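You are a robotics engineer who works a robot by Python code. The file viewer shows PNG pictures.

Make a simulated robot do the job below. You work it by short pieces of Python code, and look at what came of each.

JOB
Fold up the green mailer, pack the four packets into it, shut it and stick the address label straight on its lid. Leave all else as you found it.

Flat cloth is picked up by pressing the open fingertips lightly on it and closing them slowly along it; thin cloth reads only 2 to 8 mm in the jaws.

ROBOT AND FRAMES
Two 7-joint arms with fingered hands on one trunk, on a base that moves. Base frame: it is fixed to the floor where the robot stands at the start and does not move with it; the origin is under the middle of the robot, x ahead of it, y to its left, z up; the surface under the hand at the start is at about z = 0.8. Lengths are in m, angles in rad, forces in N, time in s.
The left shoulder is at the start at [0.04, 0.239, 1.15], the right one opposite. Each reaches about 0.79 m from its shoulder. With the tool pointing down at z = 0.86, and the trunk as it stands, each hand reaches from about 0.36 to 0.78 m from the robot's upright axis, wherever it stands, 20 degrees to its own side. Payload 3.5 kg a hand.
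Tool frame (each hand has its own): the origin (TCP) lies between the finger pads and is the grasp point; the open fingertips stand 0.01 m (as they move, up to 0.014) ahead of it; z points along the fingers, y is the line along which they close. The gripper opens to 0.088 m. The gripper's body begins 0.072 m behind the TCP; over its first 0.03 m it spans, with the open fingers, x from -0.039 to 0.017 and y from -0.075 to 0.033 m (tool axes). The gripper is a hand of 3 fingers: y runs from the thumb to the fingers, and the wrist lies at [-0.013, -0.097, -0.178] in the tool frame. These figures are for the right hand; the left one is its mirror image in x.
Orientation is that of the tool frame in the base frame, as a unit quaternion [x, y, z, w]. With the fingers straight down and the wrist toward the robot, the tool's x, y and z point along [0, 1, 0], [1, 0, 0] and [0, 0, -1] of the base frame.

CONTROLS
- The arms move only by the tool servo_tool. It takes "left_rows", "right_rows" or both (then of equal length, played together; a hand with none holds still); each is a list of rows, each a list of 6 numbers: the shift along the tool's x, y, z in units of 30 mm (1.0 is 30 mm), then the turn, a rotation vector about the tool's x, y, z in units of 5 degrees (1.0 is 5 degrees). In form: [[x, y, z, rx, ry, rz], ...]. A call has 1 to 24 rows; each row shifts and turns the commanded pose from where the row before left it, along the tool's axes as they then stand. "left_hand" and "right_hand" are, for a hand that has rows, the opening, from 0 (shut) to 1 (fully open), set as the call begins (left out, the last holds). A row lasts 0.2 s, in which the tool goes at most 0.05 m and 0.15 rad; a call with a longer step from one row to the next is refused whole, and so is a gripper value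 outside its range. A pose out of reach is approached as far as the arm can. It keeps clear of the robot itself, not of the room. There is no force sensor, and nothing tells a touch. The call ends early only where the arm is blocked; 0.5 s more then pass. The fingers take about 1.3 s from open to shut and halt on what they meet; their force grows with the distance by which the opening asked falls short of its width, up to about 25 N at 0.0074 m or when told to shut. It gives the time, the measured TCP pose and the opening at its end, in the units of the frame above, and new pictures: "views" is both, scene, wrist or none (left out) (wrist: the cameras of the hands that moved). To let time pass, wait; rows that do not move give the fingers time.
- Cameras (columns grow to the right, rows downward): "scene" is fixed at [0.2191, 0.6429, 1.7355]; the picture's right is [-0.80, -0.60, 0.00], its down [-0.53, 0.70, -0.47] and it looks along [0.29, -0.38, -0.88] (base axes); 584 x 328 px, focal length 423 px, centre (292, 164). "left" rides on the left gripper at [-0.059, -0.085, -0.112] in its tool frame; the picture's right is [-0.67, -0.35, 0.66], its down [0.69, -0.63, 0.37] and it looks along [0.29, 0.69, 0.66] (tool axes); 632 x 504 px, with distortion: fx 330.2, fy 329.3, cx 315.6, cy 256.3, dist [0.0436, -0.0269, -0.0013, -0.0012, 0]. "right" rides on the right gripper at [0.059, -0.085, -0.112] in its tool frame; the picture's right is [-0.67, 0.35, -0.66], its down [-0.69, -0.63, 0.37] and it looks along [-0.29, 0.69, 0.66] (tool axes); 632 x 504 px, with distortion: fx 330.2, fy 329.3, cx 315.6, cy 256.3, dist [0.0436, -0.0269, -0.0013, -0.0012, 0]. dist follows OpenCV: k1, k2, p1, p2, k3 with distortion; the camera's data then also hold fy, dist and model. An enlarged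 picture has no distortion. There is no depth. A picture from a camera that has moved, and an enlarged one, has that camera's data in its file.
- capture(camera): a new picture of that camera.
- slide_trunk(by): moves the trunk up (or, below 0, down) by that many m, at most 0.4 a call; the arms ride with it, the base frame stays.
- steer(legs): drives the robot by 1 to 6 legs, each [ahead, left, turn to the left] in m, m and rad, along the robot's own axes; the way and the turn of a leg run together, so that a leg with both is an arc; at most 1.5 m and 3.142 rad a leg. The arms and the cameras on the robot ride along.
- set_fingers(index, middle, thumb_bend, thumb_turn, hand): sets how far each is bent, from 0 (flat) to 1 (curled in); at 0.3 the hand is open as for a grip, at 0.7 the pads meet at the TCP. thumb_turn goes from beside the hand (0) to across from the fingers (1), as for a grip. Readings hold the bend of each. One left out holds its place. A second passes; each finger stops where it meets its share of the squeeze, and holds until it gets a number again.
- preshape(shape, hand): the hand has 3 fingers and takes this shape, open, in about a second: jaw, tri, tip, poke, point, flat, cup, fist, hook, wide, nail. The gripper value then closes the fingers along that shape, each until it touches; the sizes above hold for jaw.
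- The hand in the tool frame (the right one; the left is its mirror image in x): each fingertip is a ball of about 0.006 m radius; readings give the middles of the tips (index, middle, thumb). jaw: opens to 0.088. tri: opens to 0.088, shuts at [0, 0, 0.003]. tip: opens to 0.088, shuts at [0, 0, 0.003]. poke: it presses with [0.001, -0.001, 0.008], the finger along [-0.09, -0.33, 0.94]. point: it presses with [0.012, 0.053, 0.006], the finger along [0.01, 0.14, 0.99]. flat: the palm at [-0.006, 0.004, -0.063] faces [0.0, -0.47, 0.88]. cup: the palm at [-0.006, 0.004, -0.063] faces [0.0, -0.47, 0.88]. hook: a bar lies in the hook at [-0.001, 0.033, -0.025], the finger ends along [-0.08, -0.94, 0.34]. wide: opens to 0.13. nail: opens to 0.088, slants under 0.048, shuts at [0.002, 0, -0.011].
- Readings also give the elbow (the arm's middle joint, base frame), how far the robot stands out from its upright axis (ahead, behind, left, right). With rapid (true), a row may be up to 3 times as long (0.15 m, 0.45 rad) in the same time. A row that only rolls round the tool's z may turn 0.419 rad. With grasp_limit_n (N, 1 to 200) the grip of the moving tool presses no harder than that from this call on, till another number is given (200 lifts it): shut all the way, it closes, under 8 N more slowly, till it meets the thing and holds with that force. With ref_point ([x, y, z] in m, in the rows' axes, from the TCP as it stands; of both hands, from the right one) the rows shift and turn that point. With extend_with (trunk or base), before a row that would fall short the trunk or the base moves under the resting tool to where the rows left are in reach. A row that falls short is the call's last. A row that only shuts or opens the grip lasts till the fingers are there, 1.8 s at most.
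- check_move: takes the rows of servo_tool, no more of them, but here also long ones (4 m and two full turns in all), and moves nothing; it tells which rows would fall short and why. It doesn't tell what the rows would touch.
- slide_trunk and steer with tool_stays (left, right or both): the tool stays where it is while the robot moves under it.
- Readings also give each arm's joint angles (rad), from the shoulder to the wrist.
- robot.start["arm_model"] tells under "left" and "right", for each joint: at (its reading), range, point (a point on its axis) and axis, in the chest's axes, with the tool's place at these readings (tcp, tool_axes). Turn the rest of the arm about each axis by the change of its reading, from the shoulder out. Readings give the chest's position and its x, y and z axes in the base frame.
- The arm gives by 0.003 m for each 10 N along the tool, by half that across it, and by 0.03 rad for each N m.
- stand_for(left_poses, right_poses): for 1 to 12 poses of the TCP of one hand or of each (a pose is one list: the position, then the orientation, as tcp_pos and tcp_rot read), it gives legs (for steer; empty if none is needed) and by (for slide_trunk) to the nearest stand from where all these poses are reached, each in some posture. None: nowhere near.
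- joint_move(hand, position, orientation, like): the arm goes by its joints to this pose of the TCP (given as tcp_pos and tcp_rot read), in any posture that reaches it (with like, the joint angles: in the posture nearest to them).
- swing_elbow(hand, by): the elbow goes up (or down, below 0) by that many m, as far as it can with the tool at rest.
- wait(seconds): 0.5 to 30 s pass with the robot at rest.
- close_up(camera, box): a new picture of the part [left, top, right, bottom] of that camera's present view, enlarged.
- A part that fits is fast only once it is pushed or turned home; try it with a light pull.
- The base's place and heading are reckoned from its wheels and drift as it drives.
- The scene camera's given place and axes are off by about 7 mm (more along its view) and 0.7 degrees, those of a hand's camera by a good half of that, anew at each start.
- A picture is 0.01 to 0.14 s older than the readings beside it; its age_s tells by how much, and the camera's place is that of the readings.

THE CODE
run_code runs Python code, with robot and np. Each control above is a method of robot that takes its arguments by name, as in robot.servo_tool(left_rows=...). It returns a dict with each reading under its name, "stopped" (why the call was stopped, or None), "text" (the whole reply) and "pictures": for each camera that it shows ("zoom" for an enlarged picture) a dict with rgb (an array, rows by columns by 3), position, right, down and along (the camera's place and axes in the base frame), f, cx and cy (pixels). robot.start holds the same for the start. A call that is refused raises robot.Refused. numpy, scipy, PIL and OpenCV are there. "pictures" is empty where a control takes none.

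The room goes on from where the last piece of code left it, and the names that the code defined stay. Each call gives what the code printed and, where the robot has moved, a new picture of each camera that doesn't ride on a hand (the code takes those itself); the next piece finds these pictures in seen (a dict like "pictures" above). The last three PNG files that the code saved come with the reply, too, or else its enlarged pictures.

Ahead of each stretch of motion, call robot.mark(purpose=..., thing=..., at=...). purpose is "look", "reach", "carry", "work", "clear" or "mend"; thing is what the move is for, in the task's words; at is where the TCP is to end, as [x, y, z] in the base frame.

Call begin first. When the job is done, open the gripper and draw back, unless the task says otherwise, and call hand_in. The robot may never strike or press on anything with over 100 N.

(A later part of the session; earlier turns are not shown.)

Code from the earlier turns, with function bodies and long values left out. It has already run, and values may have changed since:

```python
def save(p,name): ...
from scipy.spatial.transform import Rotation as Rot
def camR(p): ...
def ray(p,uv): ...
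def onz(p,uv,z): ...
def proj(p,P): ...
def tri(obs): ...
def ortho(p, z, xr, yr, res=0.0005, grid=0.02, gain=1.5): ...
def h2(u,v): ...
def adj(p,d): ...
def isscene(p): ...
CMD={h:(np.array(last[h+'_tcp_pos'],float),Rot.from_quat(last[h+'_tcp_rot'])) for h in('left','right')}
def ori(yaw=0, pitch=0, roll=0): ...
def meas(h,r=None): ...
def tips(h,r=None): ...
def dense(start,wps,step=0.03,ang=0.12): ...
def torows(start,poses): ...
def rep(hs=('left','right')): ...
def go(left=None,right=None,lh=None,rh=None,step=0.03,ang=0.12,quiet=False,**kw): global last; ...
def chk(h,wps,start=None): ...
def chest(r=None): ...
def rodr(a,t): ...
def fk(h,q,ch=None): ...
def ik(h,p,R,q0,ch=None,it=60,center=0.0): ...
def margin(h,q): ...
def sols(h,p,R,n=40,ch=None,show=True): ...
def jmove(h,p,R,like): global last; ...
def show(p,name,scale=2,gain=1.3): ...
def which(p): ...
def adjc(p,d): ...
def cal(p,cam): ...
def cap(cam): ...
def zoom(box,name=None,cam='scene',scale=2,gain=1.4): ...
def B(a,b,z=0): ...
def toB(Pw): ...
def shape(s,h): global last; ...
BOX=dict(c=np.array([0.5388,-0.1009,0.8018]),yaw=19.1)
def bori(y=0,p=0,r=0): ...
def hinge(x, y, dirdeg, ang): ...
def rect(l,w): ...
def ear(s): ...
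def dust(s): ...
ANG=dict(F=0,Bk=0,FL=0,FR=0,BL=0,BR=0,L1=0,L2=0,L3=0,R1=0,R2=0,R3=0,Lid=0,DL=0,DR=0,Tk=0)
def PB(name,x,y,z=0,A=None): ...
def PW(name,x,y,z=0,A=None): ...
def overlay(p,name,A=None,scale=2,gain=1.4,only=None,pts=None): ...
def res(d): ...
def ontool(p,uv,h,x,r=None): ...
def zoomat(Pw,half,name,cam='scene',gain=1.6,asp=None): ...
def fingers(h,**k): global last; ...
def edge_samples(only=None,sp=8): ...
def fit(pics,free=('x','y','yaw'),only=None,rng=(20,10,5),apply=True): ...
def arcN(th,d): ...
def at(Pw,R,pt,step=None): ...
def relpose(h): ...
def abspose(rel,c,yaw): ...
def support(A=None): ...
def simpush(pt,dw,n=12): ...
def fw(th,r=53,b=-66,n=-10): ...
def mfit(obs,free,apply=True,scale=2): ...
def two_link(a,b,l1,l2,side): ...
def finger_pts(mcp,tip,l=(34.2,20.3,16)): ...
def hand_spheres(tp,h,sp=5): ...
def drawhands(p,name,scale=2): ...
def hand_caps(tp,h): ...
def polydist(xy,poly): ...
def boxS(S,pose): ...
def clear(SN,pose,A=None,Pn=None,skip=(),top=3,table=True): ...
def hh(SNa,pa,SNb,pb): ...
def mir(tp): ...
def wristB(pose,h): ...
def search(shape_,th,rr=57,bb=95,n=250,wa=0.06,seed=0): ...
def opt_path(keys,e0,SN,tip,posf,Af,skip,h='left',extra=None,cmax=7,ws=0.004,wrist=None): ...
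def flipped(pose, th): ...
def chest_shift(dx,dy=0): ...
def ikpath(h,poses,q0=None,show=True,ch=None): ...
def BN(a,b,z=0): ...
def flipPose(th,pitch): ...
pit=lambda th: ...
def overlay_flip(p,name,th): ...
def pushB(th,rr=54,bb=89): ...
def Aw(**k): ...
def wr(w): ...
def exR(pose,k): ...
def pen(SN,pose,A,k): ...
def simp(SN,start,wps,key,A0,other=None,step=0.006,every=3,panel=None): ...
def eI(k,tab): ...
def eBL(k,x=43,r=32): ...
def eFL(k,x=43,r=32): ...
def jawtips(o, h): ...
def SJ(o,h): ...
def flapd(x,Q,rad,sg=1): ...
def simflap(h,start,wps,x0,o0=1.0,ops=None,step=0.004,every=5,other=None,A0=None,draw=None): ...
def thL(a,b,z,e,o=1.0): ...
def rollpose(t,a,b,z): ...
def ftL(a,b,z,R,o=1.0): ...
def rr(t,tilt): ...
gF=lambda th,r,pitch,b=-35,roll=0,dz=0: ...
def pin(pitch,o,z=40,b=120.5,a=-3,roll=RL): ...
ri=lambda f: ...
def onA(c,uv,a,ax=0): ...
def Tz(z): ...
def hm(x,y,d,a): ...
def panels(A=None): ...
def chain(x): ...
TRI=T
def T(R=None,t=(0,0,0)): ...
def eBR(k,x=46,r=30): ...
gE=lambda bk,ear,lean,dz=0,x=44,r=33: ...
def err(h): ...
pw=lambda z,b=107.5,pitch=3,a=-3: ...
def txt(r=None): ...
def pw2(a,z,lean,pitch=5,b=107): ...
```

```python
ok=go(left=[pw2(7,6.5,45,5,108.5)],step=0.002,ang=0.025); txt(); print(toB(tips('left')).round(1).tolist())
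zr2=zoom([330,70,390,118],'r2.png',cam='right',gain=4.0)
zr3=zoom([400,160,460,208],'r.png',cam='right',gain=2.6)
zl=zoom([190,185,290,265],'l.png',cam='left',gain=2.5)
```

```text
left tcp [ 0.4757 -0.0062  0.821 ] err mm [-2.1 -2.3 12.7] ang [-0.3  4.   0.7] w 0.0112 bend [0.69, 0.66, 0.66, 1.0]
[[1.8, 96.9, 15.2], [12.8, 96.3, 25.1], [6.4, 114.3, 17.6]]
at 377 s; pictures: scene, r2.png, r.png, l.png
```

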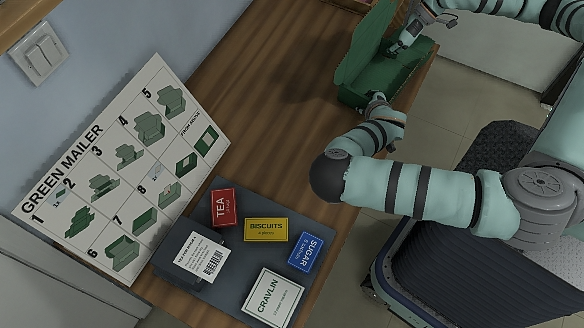

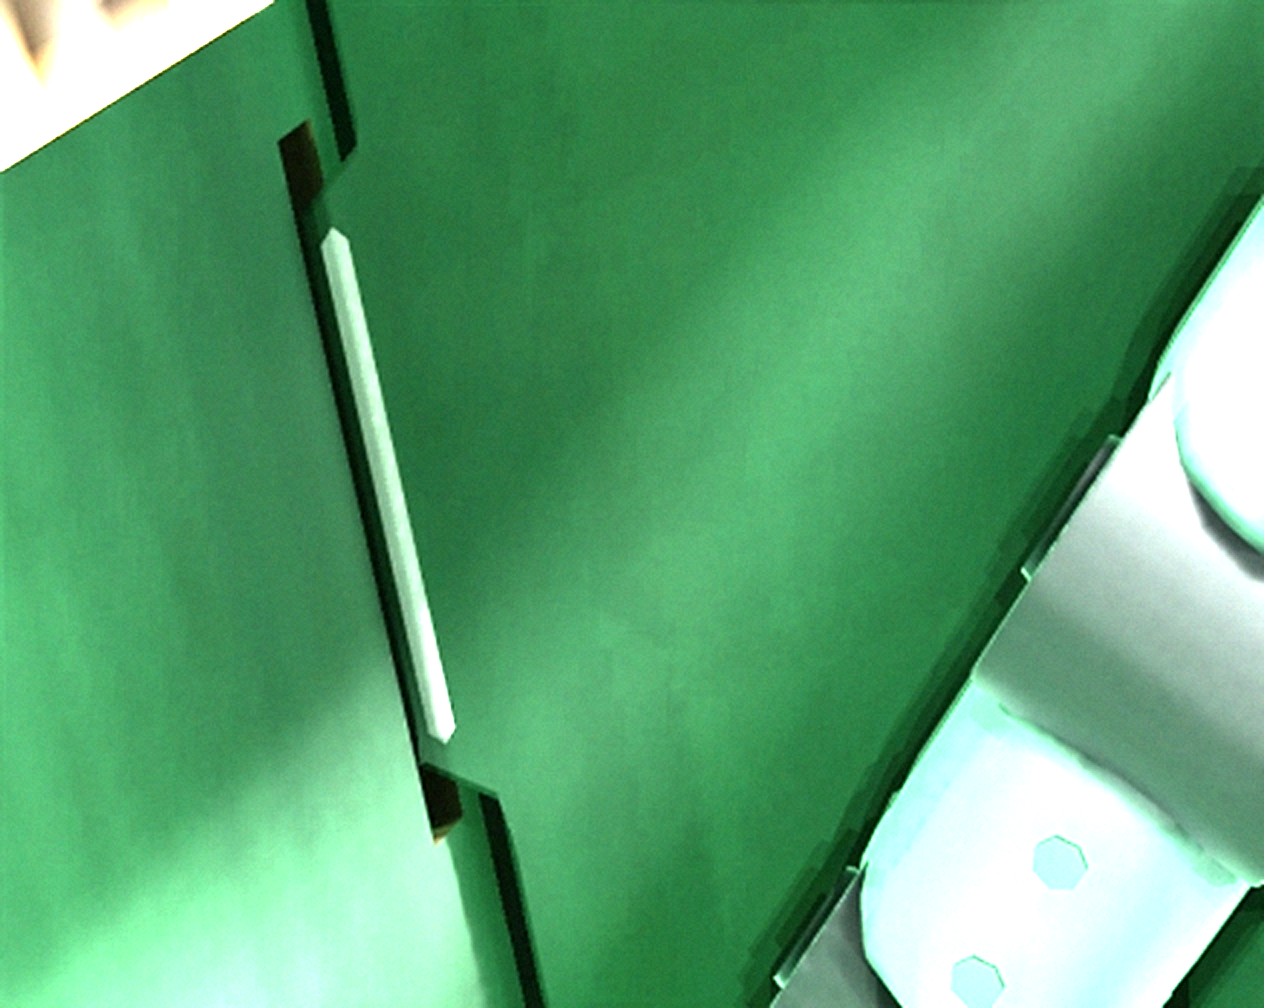

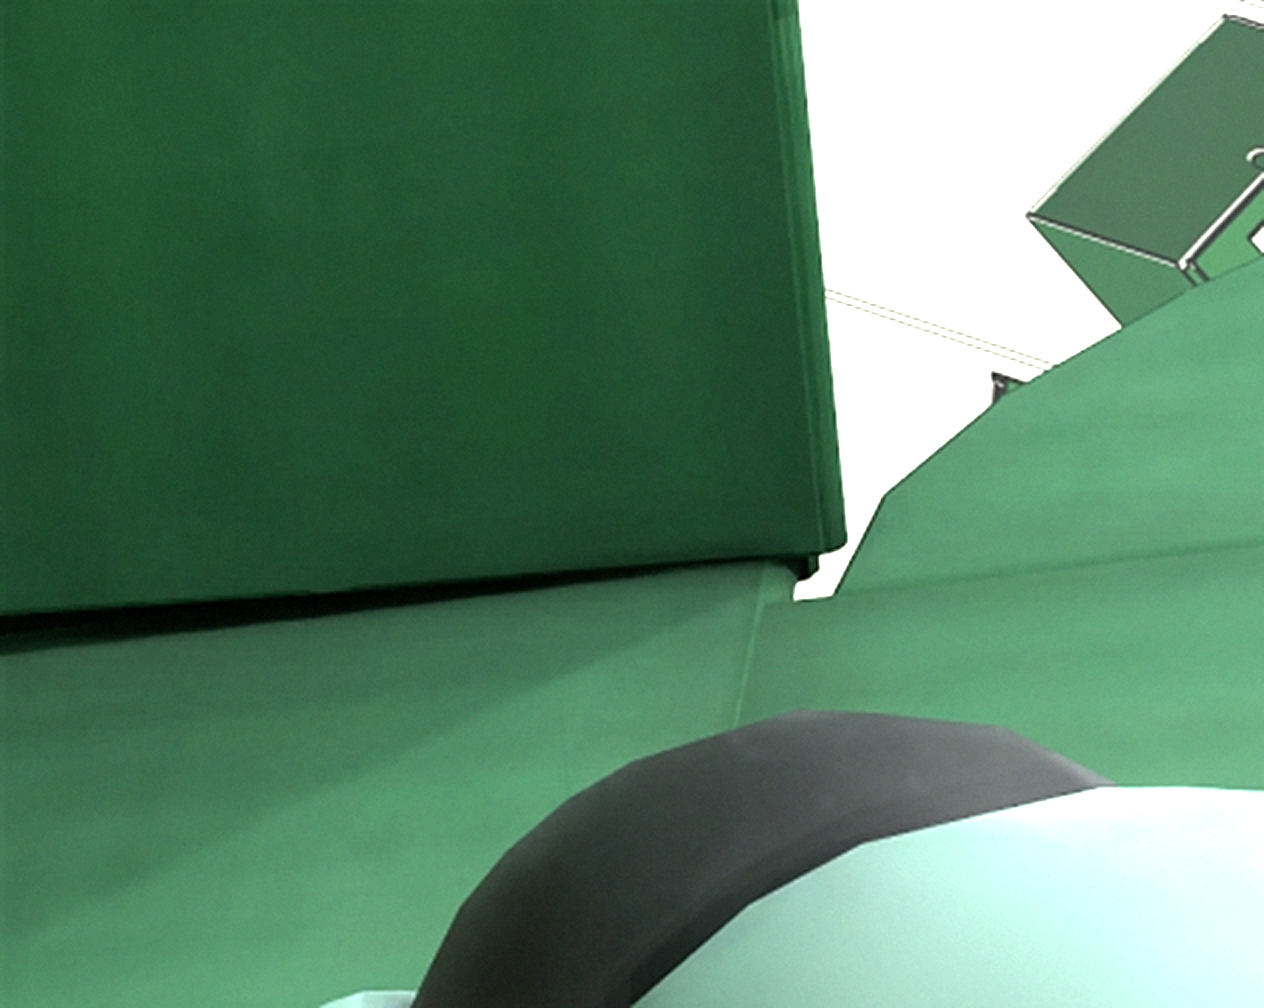

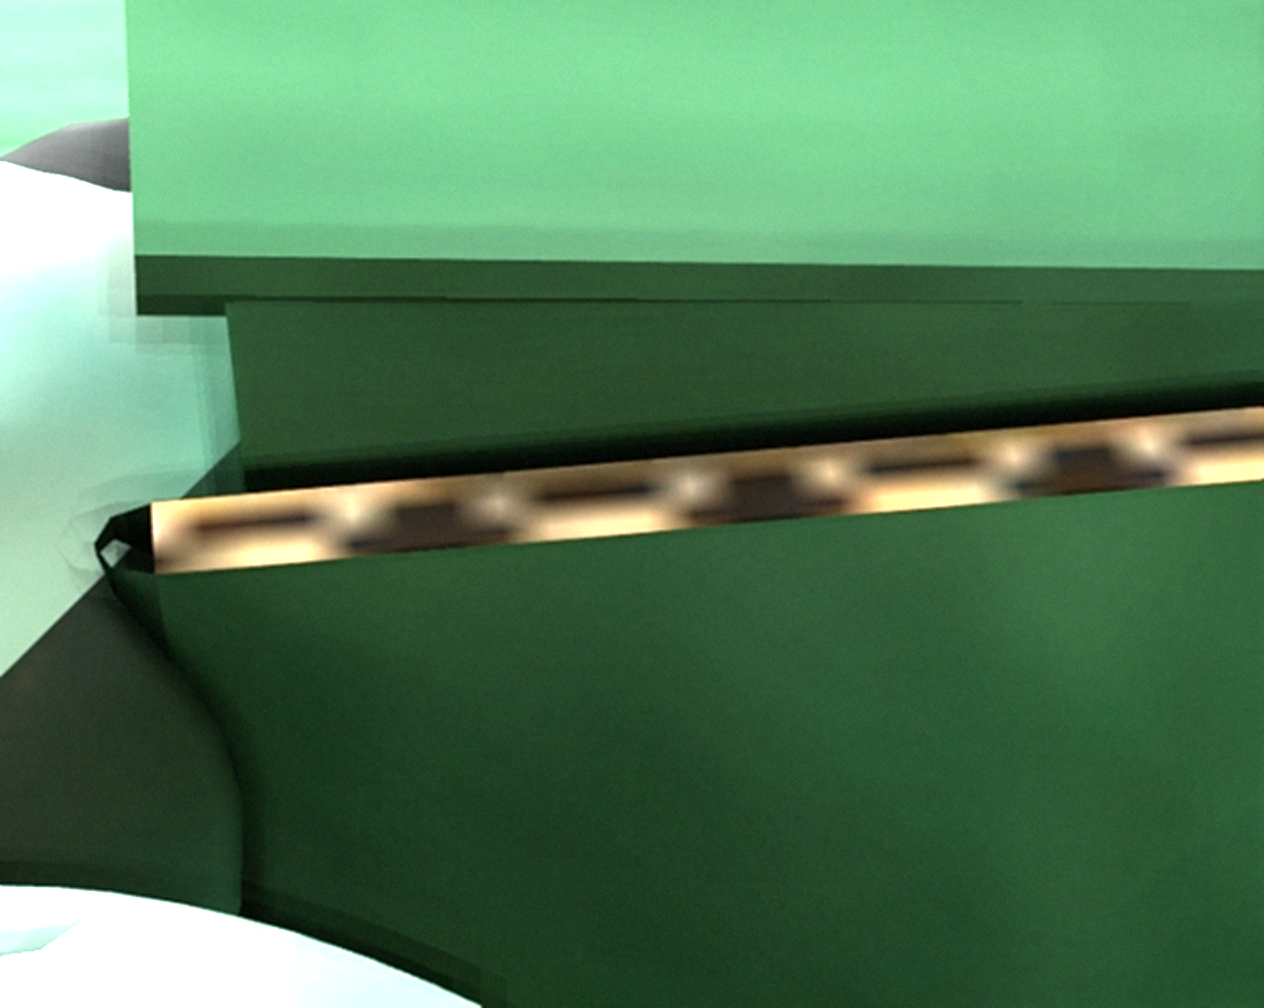

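```python
za=zoom([336,72,381,117],'r2.png',cam='right',gain=5.0)
zb=zoom([350,148,395,193],'r.png',cam='right',gain=6.0)
print(za['rgb'].shape)
```

```text
(504, 632, 3)
at 377 s; pictures: r2.png, r.png
```

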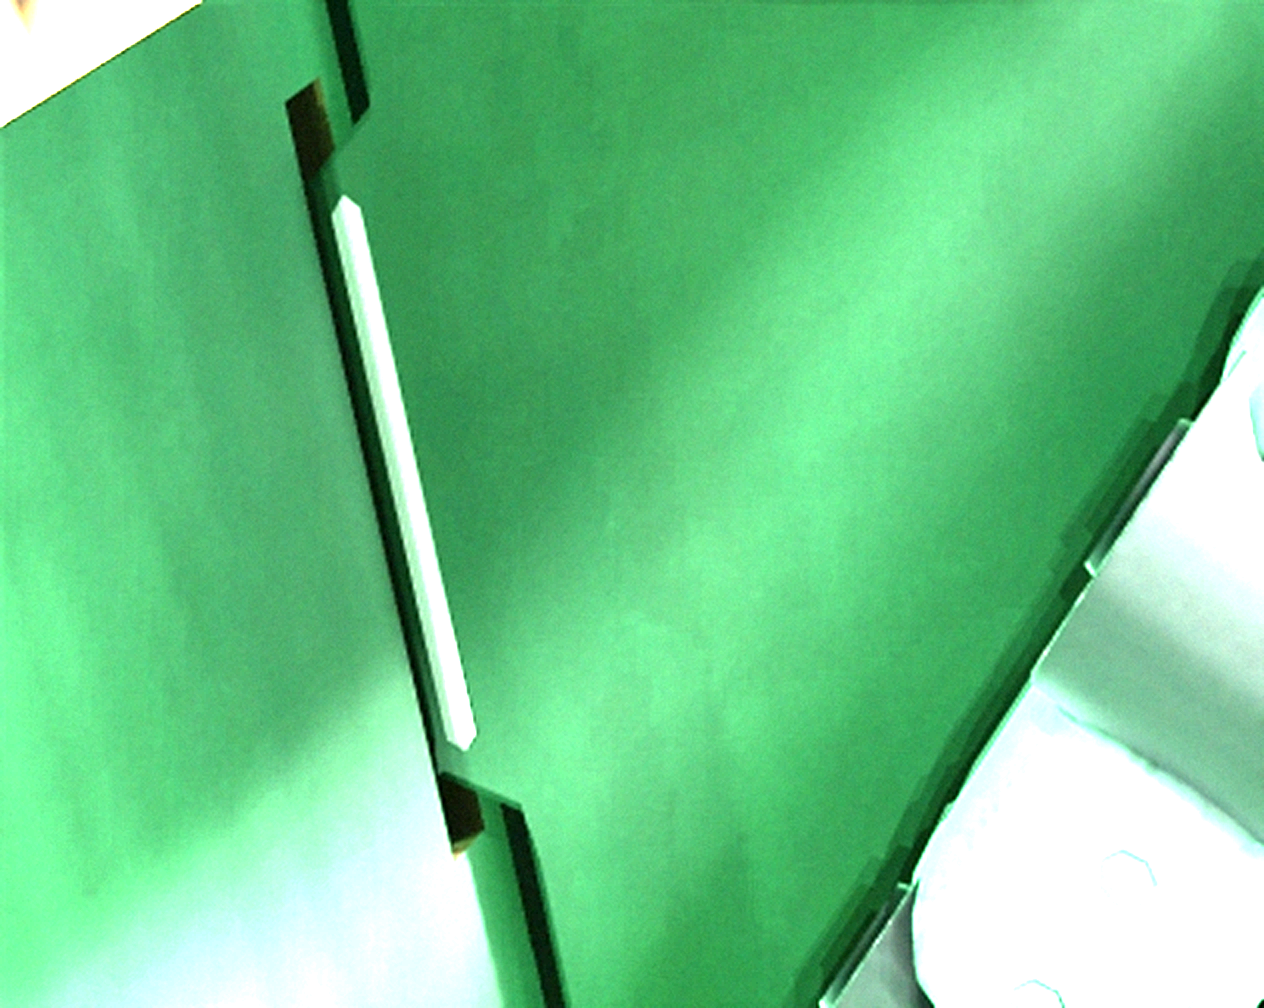

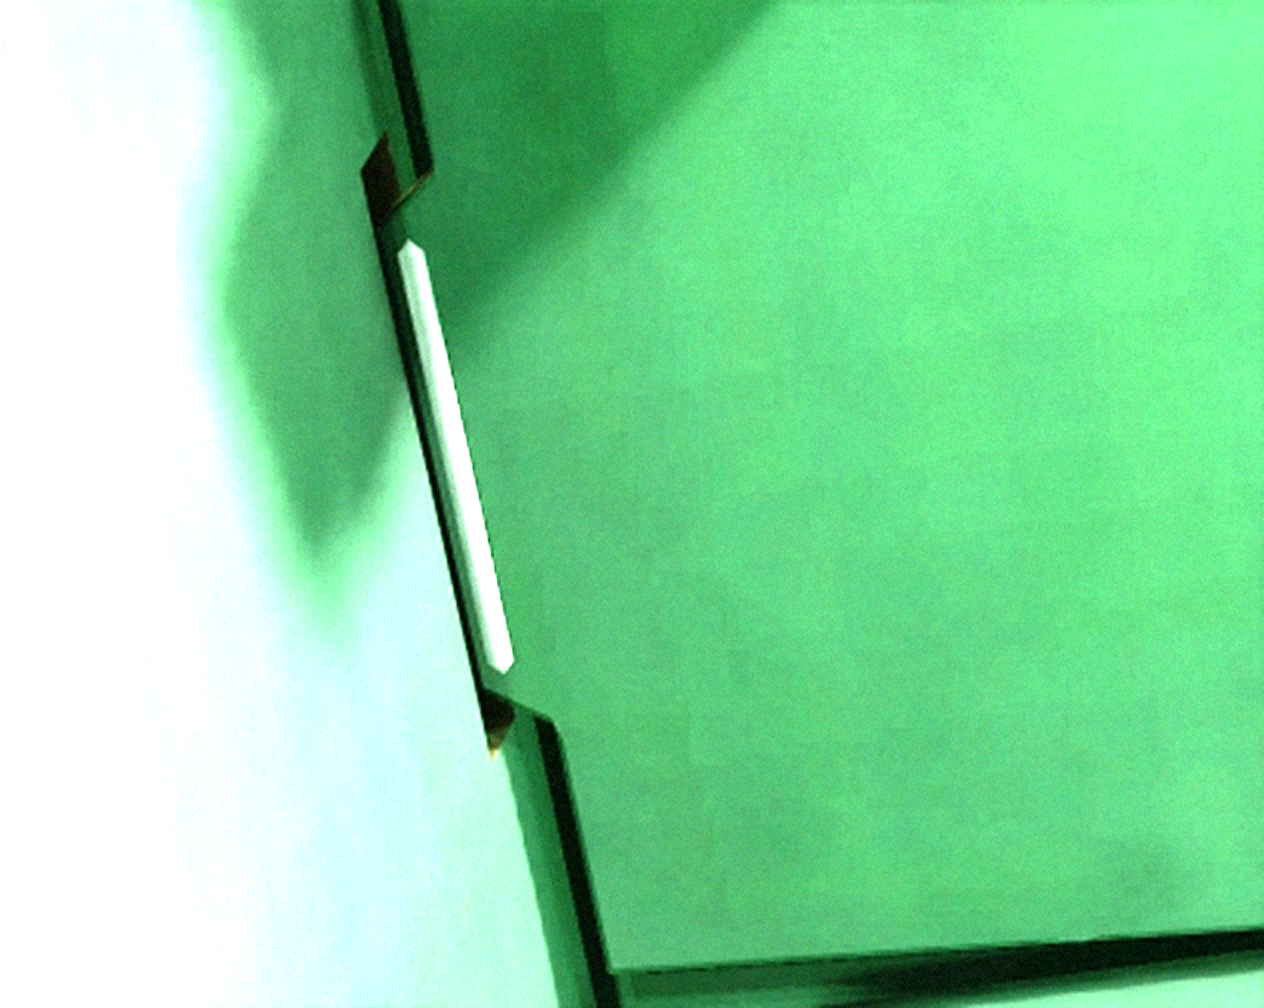

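```python
def flo(c,uv): return onA(c,uv,0.0,2)
def flo2(c,uv,val,ax):
    o=toB(c['position']); d=toB(c['position']+ray(c,h2(*uv))[0])-o; return o+d*(val-o[ax])/d[ax]
for c,n1,n2,f1,f2,b1,b2,m1,m2 in ((za,(285,103),(454,857),(318,78),(485,832),(344,195),(466,751),(369,105),(523,806)),(zb,(360,172),(492,759),(385,132),(515,719),(408,238),(504,674),(433,172),(554,722))):
    N1,N2,F1,F2=[flo2(c,u,0,2) for u in (n1,n2,f1,f2)]; print('slot',N1.round(2),N2.round(2),F1.round(2),F2.round(2))
    ex=(N2-N1)/np.linalg.norm(N2-N1); ey=np.array([-ex[1],ex[0],0]); C=(N1+N2)/2; o=toB(c['position'])
    for nm,pp in (('barb',(b1,b2)),('shoulder',(m1,m2))):
        for d_ in (-1,0,1,2,3):
            Q=[]
            for u in pp:
                dd=toB(c['position']+ray(c,h2(*u))[0])-o; Q.append(o+dd*((C+ey*d_-o)@ey)/(dd@ey))
            print('  ',nm,'d',d_,'along offset %.2f'%(((Q[0]+Q[1])/2-C)@ex),'z %.2f'%((Q[0][2]+Q[1][2])/2))
```

```text
slot [-36.82 104.84   0.  ] [ -9.94 104.14   0.  ] [-36.66 109.13   0.  ] [ -9.54 108.42   0.  ]
   barb d -1 along offset -0.26 z 1.74
   barb d 0 along offset -0.09 z 1.40
   barb d 1 along offset 0.09 z 1.07
   barb d 2 along offset 0.26 z 0.74
   barb d 3 along offset 0.43 z 0.41
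   shoulder d -1 along offset -0.39 z 3.42
   shoulder d 0 along offset -0.22 z 3.10
   shoulder d 1 along offset -0.04 z 2.77
   shoulder d 2 along offset 0.13 z 2.44
   shoulder d 3 along offset 0.30 z 2.12
slot [ 31.05 102.52   0.  ] [ 58.13 101.85   0.  ] [ 31.17 106.84   0.  ] [ 58.39 106.11   0.  ]
   barb d -1 along offset -0.77 z 1.73
   barb d 0 along offset -0.37 z 1.39
   barb d 1 along offset 0.03 z 1.06
   barb d 2 along offset 0.44 z 0.73
   barb d 3 along offset 0.84 z 0.40
   shoulder d -1 along offset -0.83 z 3.43
   shoulder d 0 along offset -0.43 z 3.10
   shoulder d 1 along offset -0.03 z 2.77
   shoulder d 2 along offset 0.38 z 2.45
   shoulder d 3 along offset 0.78 z 2.12
at 377 s; pictures: none, as the robot has not moved
```

```python
pm,Rm=meas('left'); pc,Rc=CMD['left']
go(left=[(pm+np.array([0,0,-0.0045]),Rot.from_rotvec((Rm*Rc.inv()).as_rotvec()*0.8)*Rc)],step=0.005)
p=zoom([290,30,430,140]); pr=cap('right'); pl=cap('left')
ANG.update(L1=90,L2=73,L3=107,F=82)
overlay(p,'z2.png',gain=1.6); overlay(pr,'r.png',gain=1.8)
zr2=zoom([330,70,390,118],'r2.png',cam='right',gain=4.0)
```

```text
left tcp [ 0.4752 -0.0063  0.8208] err mm [-0.5 -0.1  4.3] ang [-0.2  1.8  0.3] w 0.0112 bend [0.69, 0.66, 0.66, 1.0]
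at 378 s; pictures: scene, z2.png, r.png, r2.png
```

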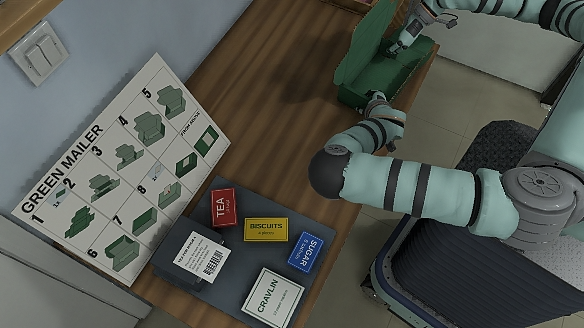

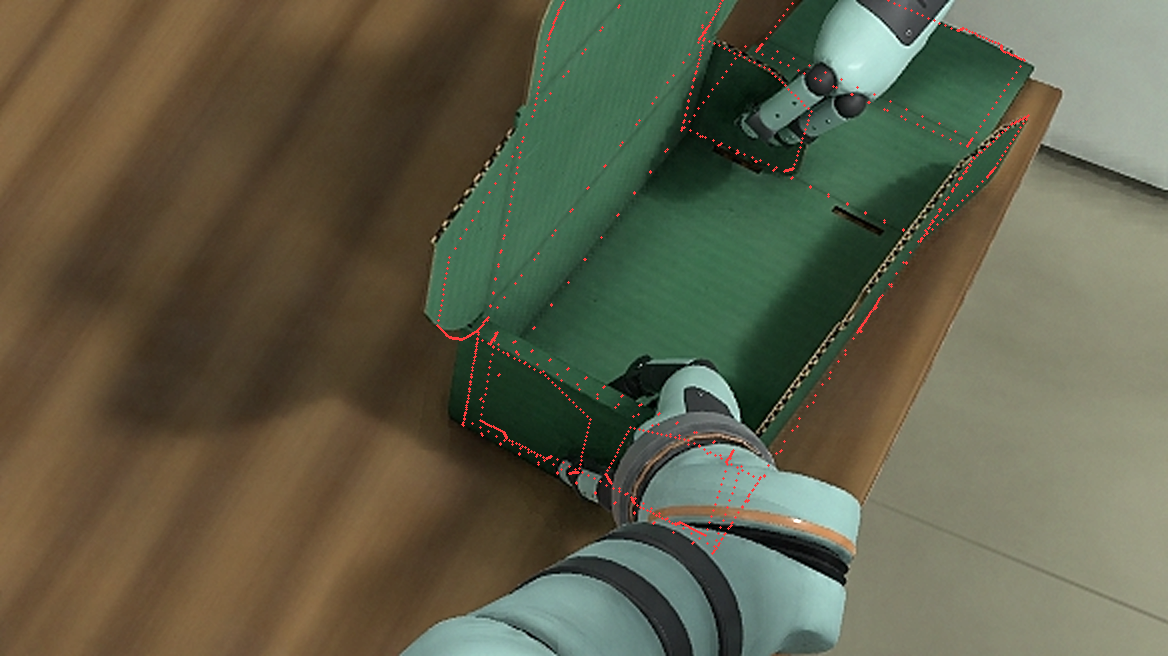

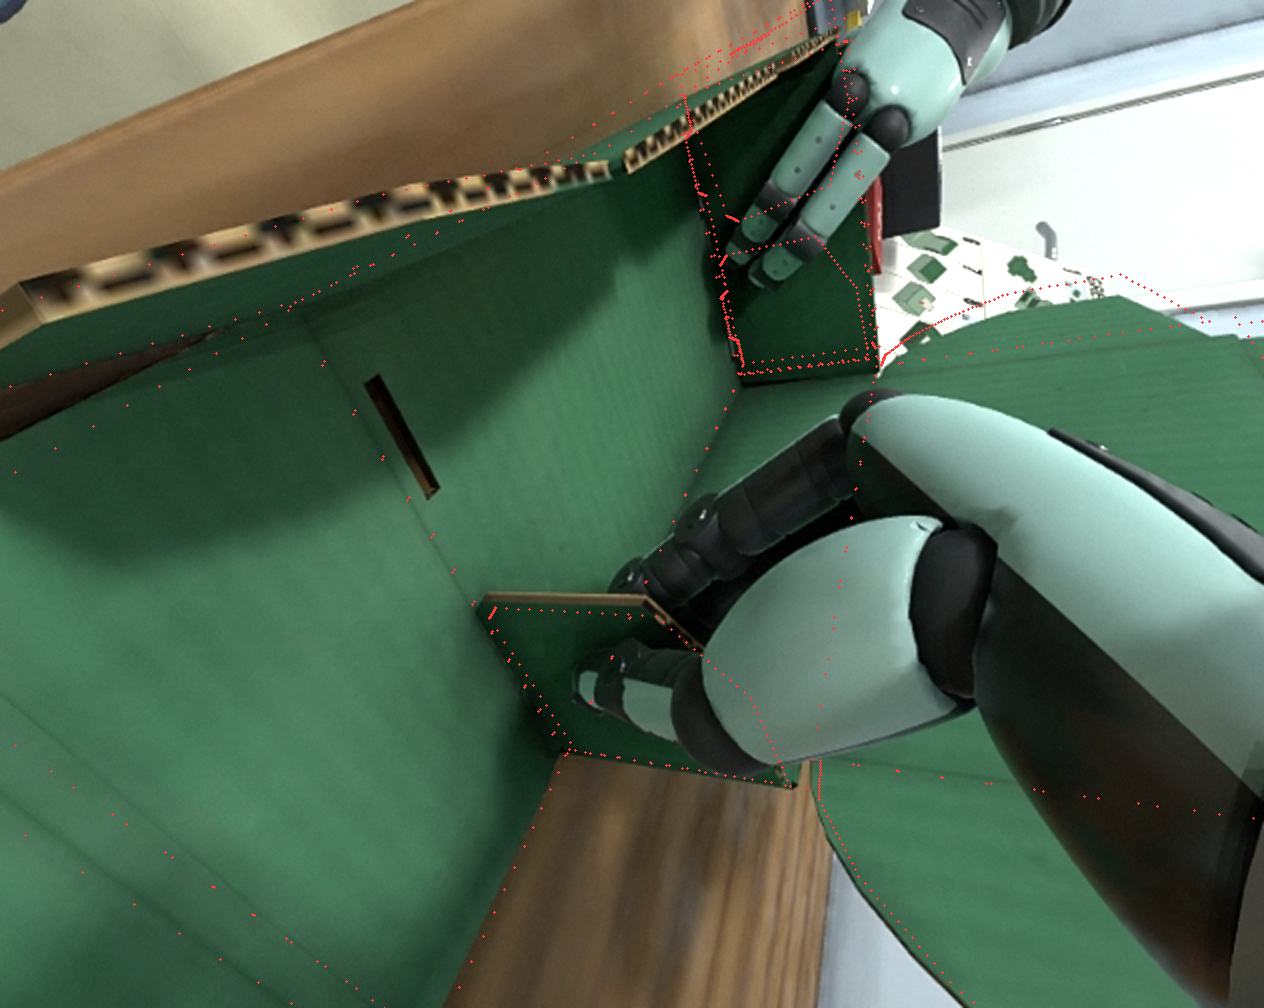

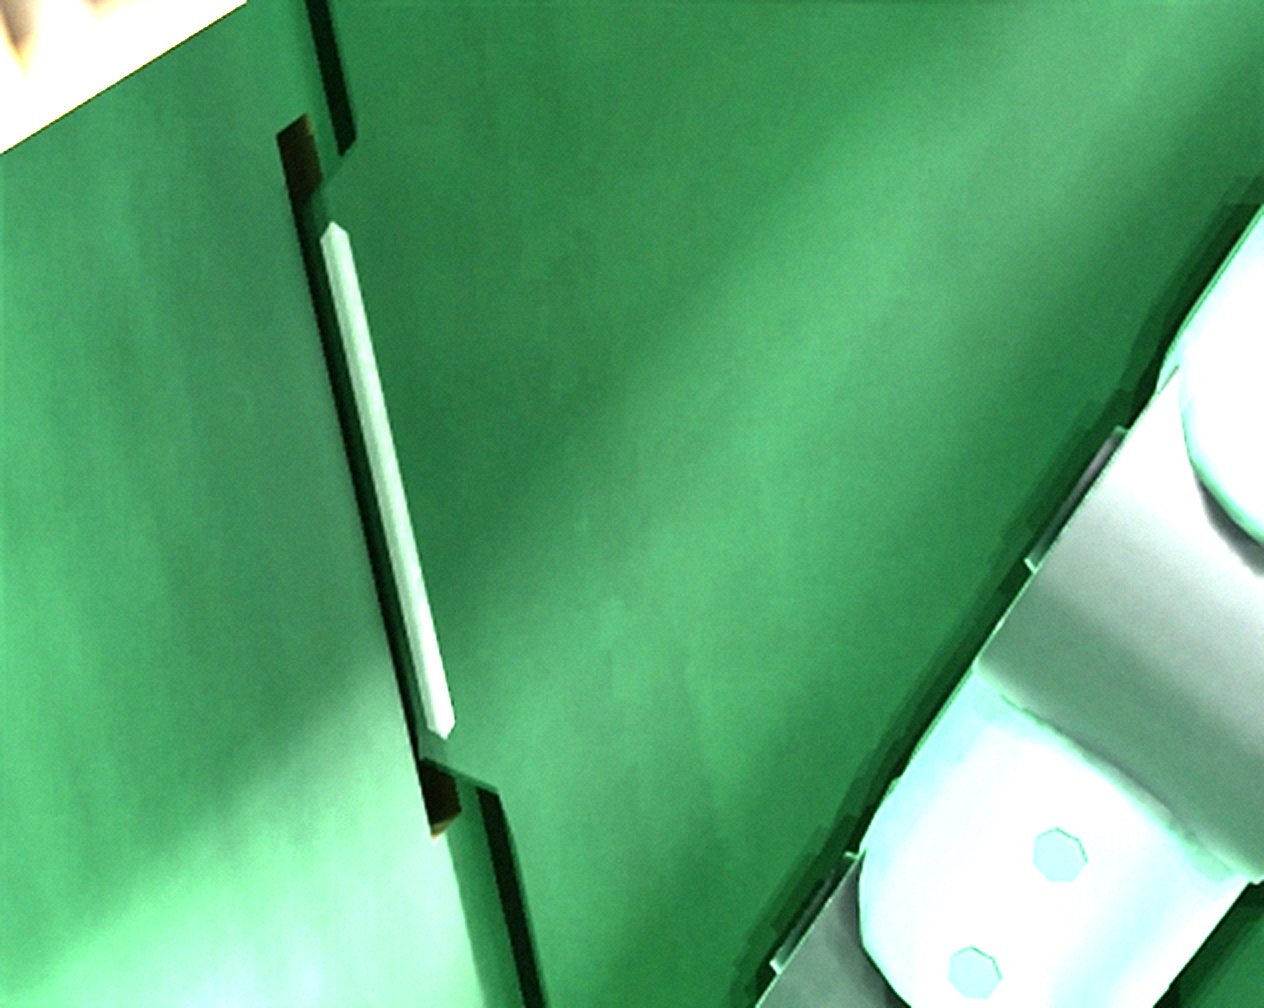

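```python
obs=[(p,'base',(47.1,-104.5),(716,151)),(p,'base',(-20.5,-104.5),(834,209)),(p,'base',(-47.1,-104.5),(882,231)),(p,'R3',(63.2,-58.5),(1033,66)),(p,'L1',(0,-65,-2.6),(448,418)),(p,'L1',(66.2,-65,-2.6),(460,337)),(p,'DL',(55,-53.6),(426,313)),(p,'DL',(55,-97),(434,238)),
 (pr,'base',(-20.5,-104.5),(434,494)),(pr,'base',(-47.1,-104.5),(371,379)),(za,'base',(-47.1,102.3),(285,103)),(zb,'base',(47.1,102.3),(492,759)),(pr,'F',(63.7,-108.3,-1.3),(836,32)),(pr,'F',(63.7,108.3,-1.3),(628,164)),(pr,'DL',(55,-97),(1119,296))]
mfit(obs,['x','y','yaw','L1','F','Bk','Lid']); print(BOX, toB(tips('left')).round(1))
def prs(z,a=34,b=102.5,lean=-17): return at(B(a,b,z),bori(90,0,lean),[-0.002,0.004,0.003])
wP=[(B(10,-112,78),bori(90,0,-24)),(B(20,0,100),bori(90,0,-20)),prs(95),prs(78)]
oth=(SJ(0.1,'left'),meas('left'))
for i,pose in enumerate(dense(CMD['right'],wP,0.025)): print(i,clear(SJ(0.2 if i<3 else 0,'right'),pose,top=2),hh(SJ(0,'right'),pose,*oth))
ikpath('right',wP); chk('right',dense(CMD['right'],wP,0.04));
```

```text
{'x': 3.8, 'y': -0.2, 'yaw': -2.4, 'L1': 85.1, 'F': 86.7, 'Bk': 94.2, 'Lid': -5.2} res mm 2.0
{'c': array([ 0.4817, -0.1128,  0.8018]), 'yaw': 1.2850462839292494} [[ -6.6  97.   15. ]
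 [  4.5  97.   24.7]
 [ -2.8 114.7  17.4]]
0 [(6.5, 'th2', 'BR'), (29.2, 'mid3', 'Bk')] (150.5, 'idx1', 'mid1')
1 [(18.8, 'mid3', 'BR'), (34.6, 'mid3', 'Lid')] (156.3, 'idx1', 'mid1')
2 [(18.2, 'th2', 'BR'), (32.7, 'mid3', 'Lid')] (136.4, 'idx1', 'mid1')
3 [(31.7, 'mid3', 'Lid'), (37.3, 'mid3', 'Bk')] (117.2, 'idx1', 'mid1')
4 [(29.7, 'mid3', 'Lid'), (38.1, 'mid3', 'Bk')] (99.1, 'idx1', 'mid1')
5 [(27.8, 'mid3', 'Lid'), (39.2, 'mid3', 'Bk')] (82.5, 'idx1', 'mid1')
6 [(25.9, 'mid3', 'Lid'), (40.9, 'mid3', 'Bk')] (68.5, 'idx1', 'mid1')
7 [(23.0, 'mid3', 'Lid'), (37.9, 'flange', 'Tk')] (53.9, 'idx2', 'mid1')
8 [(20.2, 'mid3', 'Lid'), (33.5, 'flange', 'Tk')] (44.2, 'idx2', 'mid1')
9 [(17.4, 'mid3', 'Lid'), (20.5, 'mid2', 'DL')] (41.0, 'idx3', 'mid1')
10 [(14.6, 'mid3', 'DL'), (15.0, 'mid3', 'Lid')] (45.8, 'idx3', 'palm')
11 [(3.8, 'idx3', 'L3'), (3.8, 'idx3', 'L2')] (37.2, 'th2', 'mid1')
  q [ 0.57  1.01 -0.41  1.88  1.81 -1.28 -0.77] e 0.000 m 0.63 elb [ 0.2  -0.48  1.01]
  q [ 0.86  0.83 -0.63  1.87  1.67 -1.35 -0.41] e 0.000 m 0.64 elb [ 0.27 -0.42  1.01]
  q [ 1.03  0.59 -0.78  1.71  1.56 -1.37 -0.24] e 0.000 m 0.80 elb [ 0.32 -0.34  1.01]
  q [ 1.    0.58 -0.79  1.69  1.53 -1.34 -0.28] e 0.000 m 0.82 elb [ 0.31 -0.34  1.  ]
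every row is in reach
right fingertips at the last pose, as now bent (base frame): [[0.507, -0.011, 0.878], [0.52, -0.01, 0.883], [0.512, -0.02, 0.881]]
at 378 s; pictures: scene
```

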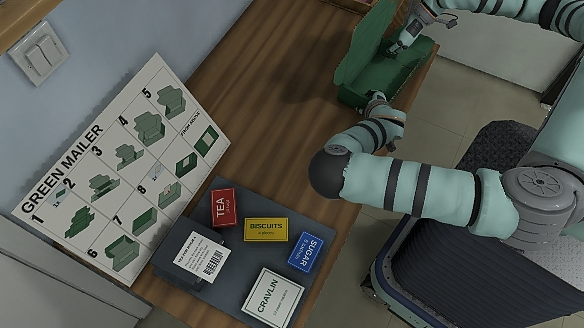

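```python
robot.mark(purpose='reach',thing='green mailer',at=[float(v) for v in prs(86,30)[0]])
w0=(CMD['right'][0]+[0,0,0.003],CMD['right'][1],0.0016)
ok=go(right=[w0,wP[0]],rh=0.22,step=0.02,quiet=True)
ok=ok and go(right=[wP[1],prs(96,30),prs(86,30)],rh=0.0,step=0.035)
rep(['left']); print(toB(tips('right')).round(1))
p=zoom([320,65,400,125]); pr=cap('right'); ANG['L1']=88
overlay(p,'z2.png',gain=1.8); overlay(pr,'r.png',gain=1.8); pl=cap('left'); show(pl,'l.png',gain=1.8)
```

```text
right tcp [ 0.5074 -0.0132  0.8891] err mm [ 0.7  0.5 -1. ] ang [ 0.  -0.2 -0. ] w 0.0 bend [0.72, 0.71, 0.7, 1.0]
left tcp [ 0.4747 -0.0072  0.8209] err mm [-1.  -1.   4.4] ang [-0.3  1.3  0.1] w 0.0099 bend [0.68, 0.65, 0.67, 1.0]
[[ 23.2  95.9  85. ]
 [ 39.7  99.4  87.8]
 [ 30.5 100.8  88. ]]
at 382 s; pictures: scene, z2.png, r.png, l.png
```

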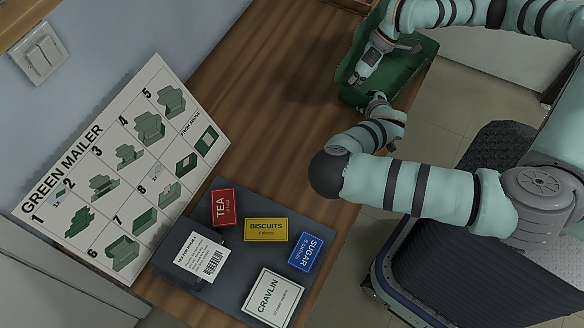

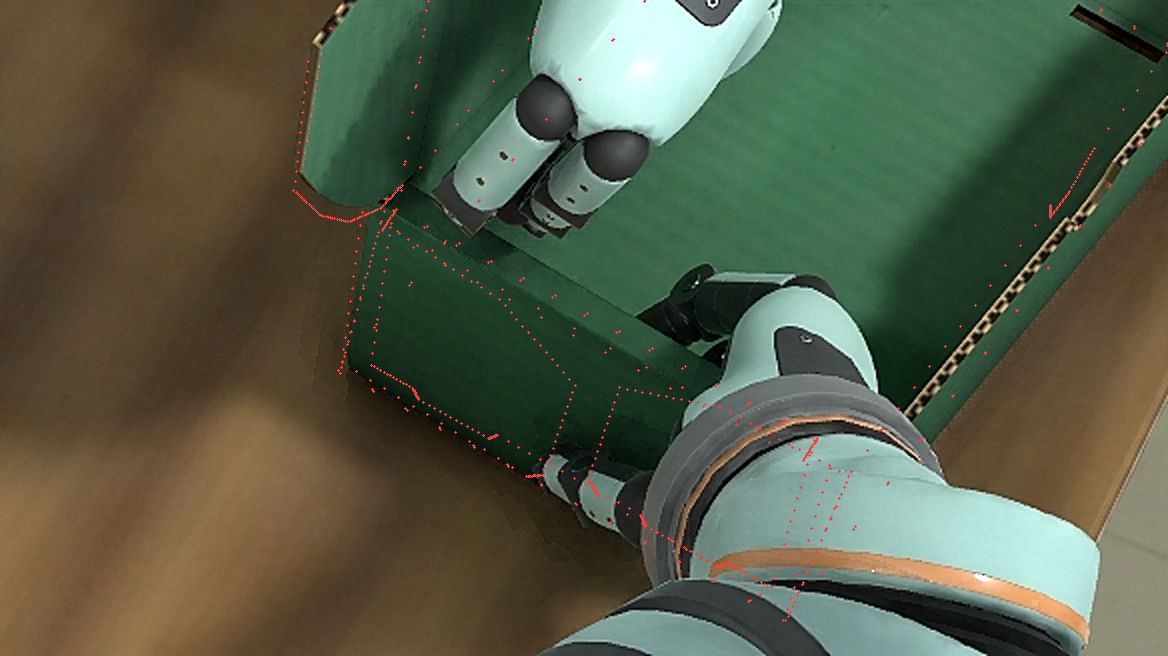

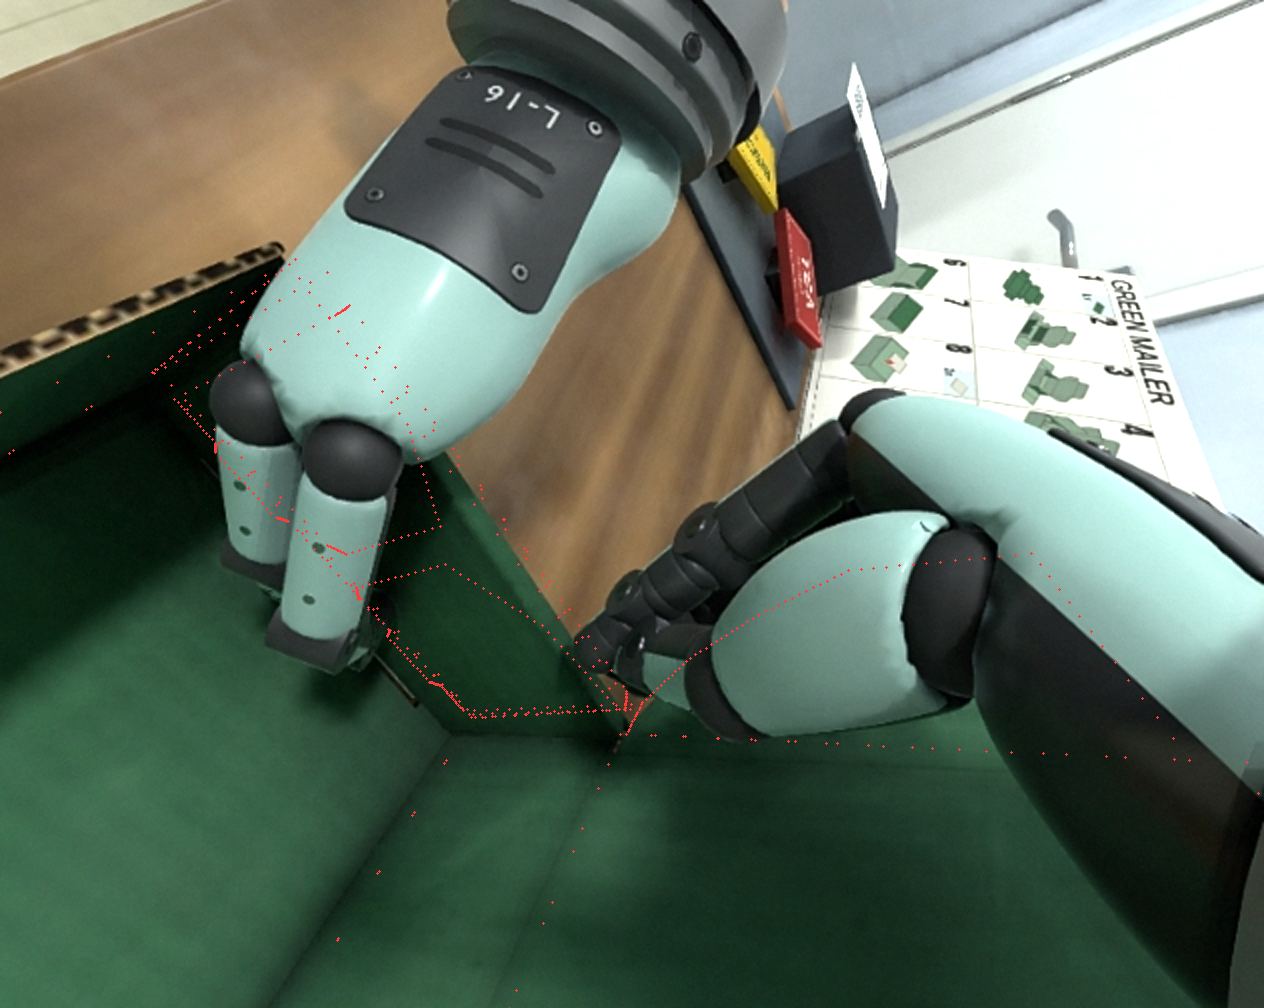

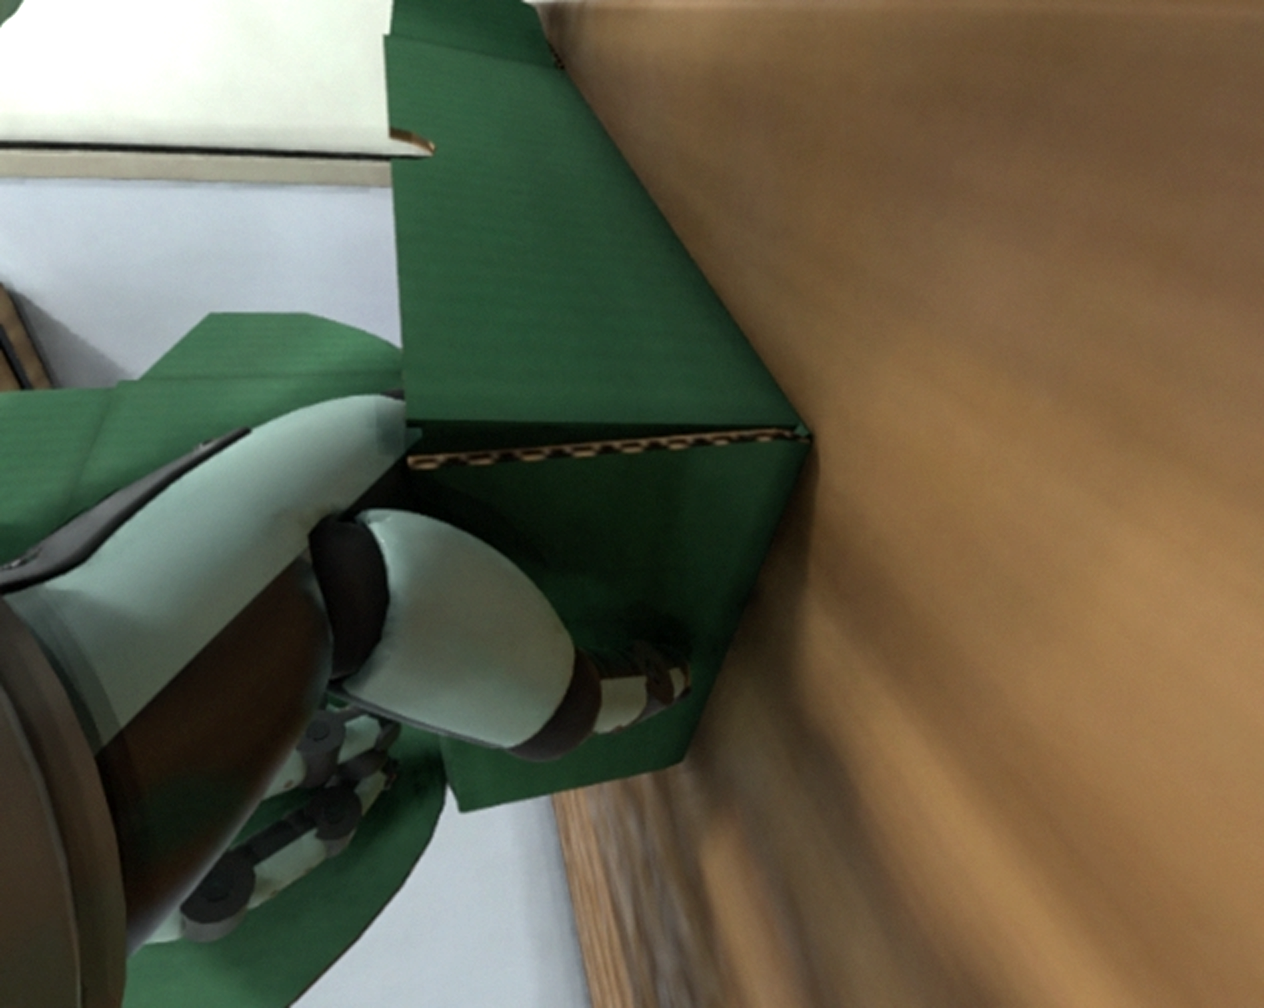

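```python
zr=zoom([160,210,380,390],'r.png',cam='right',gain=2.8)
zs=zoom([335,75,385,110],'zs.png',gain=2.4)
```

```text
at 382 s; pictures: r.png, zs.png
```

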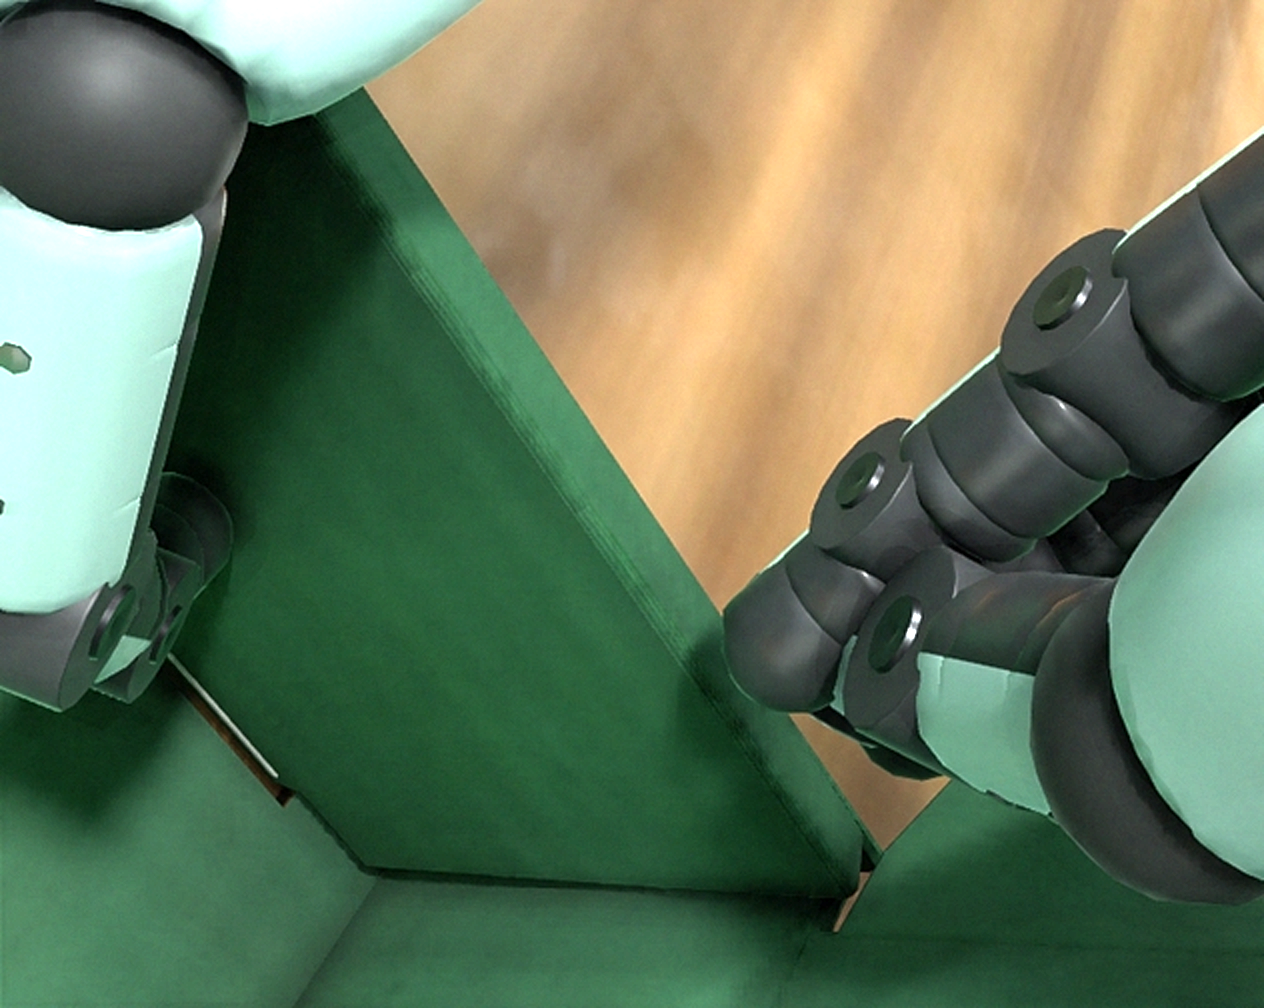

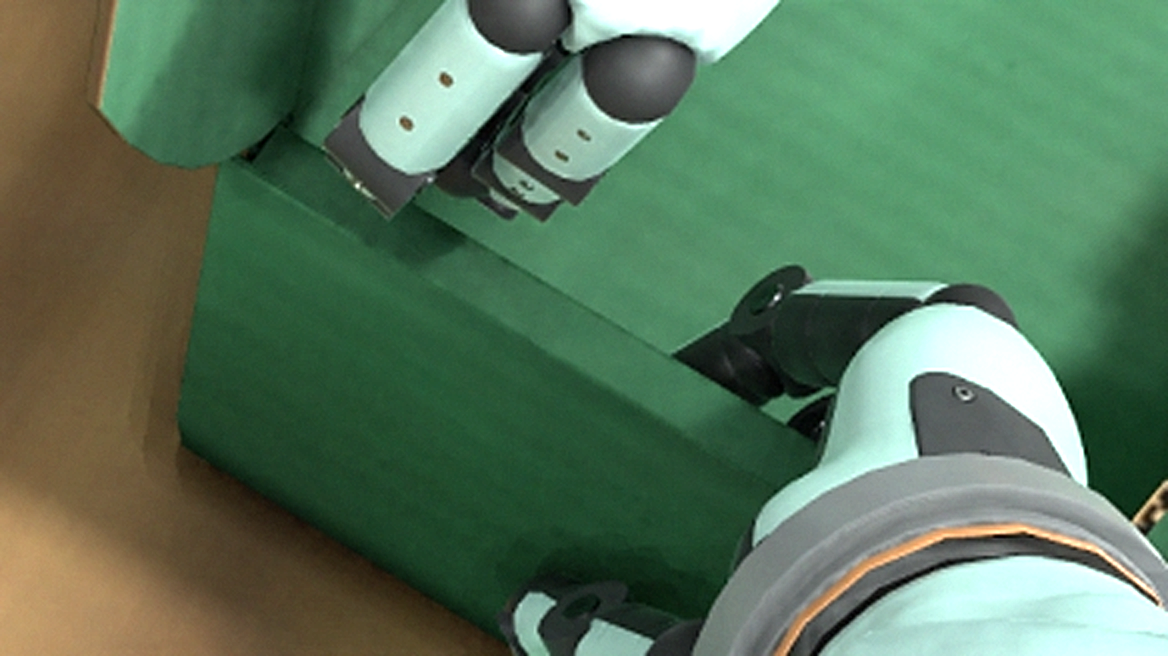

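```python
print('inner top back',TRI((zr,(858,872)),(zs,(283,124))))
print('outer top back',TRI((zr,(881,857)),(zs,(222,158))))
for uv in ((858,880),(700,668),(400,235)): print('inner top edge at z68',flo2(zr,uv,67.5,2).round(1))
for uv in ((881,853),(720,612),(365,90)): print('outer silhouette at z66',flo2(zr,uv,66.5,2).round(1))
for uv in ((283,124),(672,356)): print('scene inner top',flo2(zs,uv,68,2).round(1))
print('slot corner',flo2(zr,(282,806),0,2).round(1), 'corner',flo2(zr,(375,876),0,2).round(1))
print(proj(zr,tips('right'))*2, proj(zs,tips('right'))*2)
```

```text
inner top back (array([59.1, 99.6, 67.9]), array([0.6, 0.6]))
outer top back (array([ 65. , 106.1,  63.9]), array([0.2, 0.2]))
inner top edge at z68 [59.1 99.3 67.5]
inner top edge at z68 [29.4 99.4 67.5]
inner top edge at z68 [-17.  101.3  67.5]
outer silhouette at z66 [ 61.9 104.2  66.5]
outer silhouette at z66 [ 29.4 105.7  66.5]
outer silhouette at z66 [-26.2 107.7  66.5]
scene inner top [59.6 99.2 68. ]
scene inner top [ -6.2 102.4  68. ]
slot corner [45.7 97.2  0. ] corner [61.2 99.3  0. ]
[[816.7795 642.7318]
 [954.1641 742.2859]
 [911.4268 653.8638]] [[531.5288 149.0372]
 [419.1451  97.1828]
 [471.0641 133.6258]]
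at 382 s; pictures: none, as the robot has not moved
```

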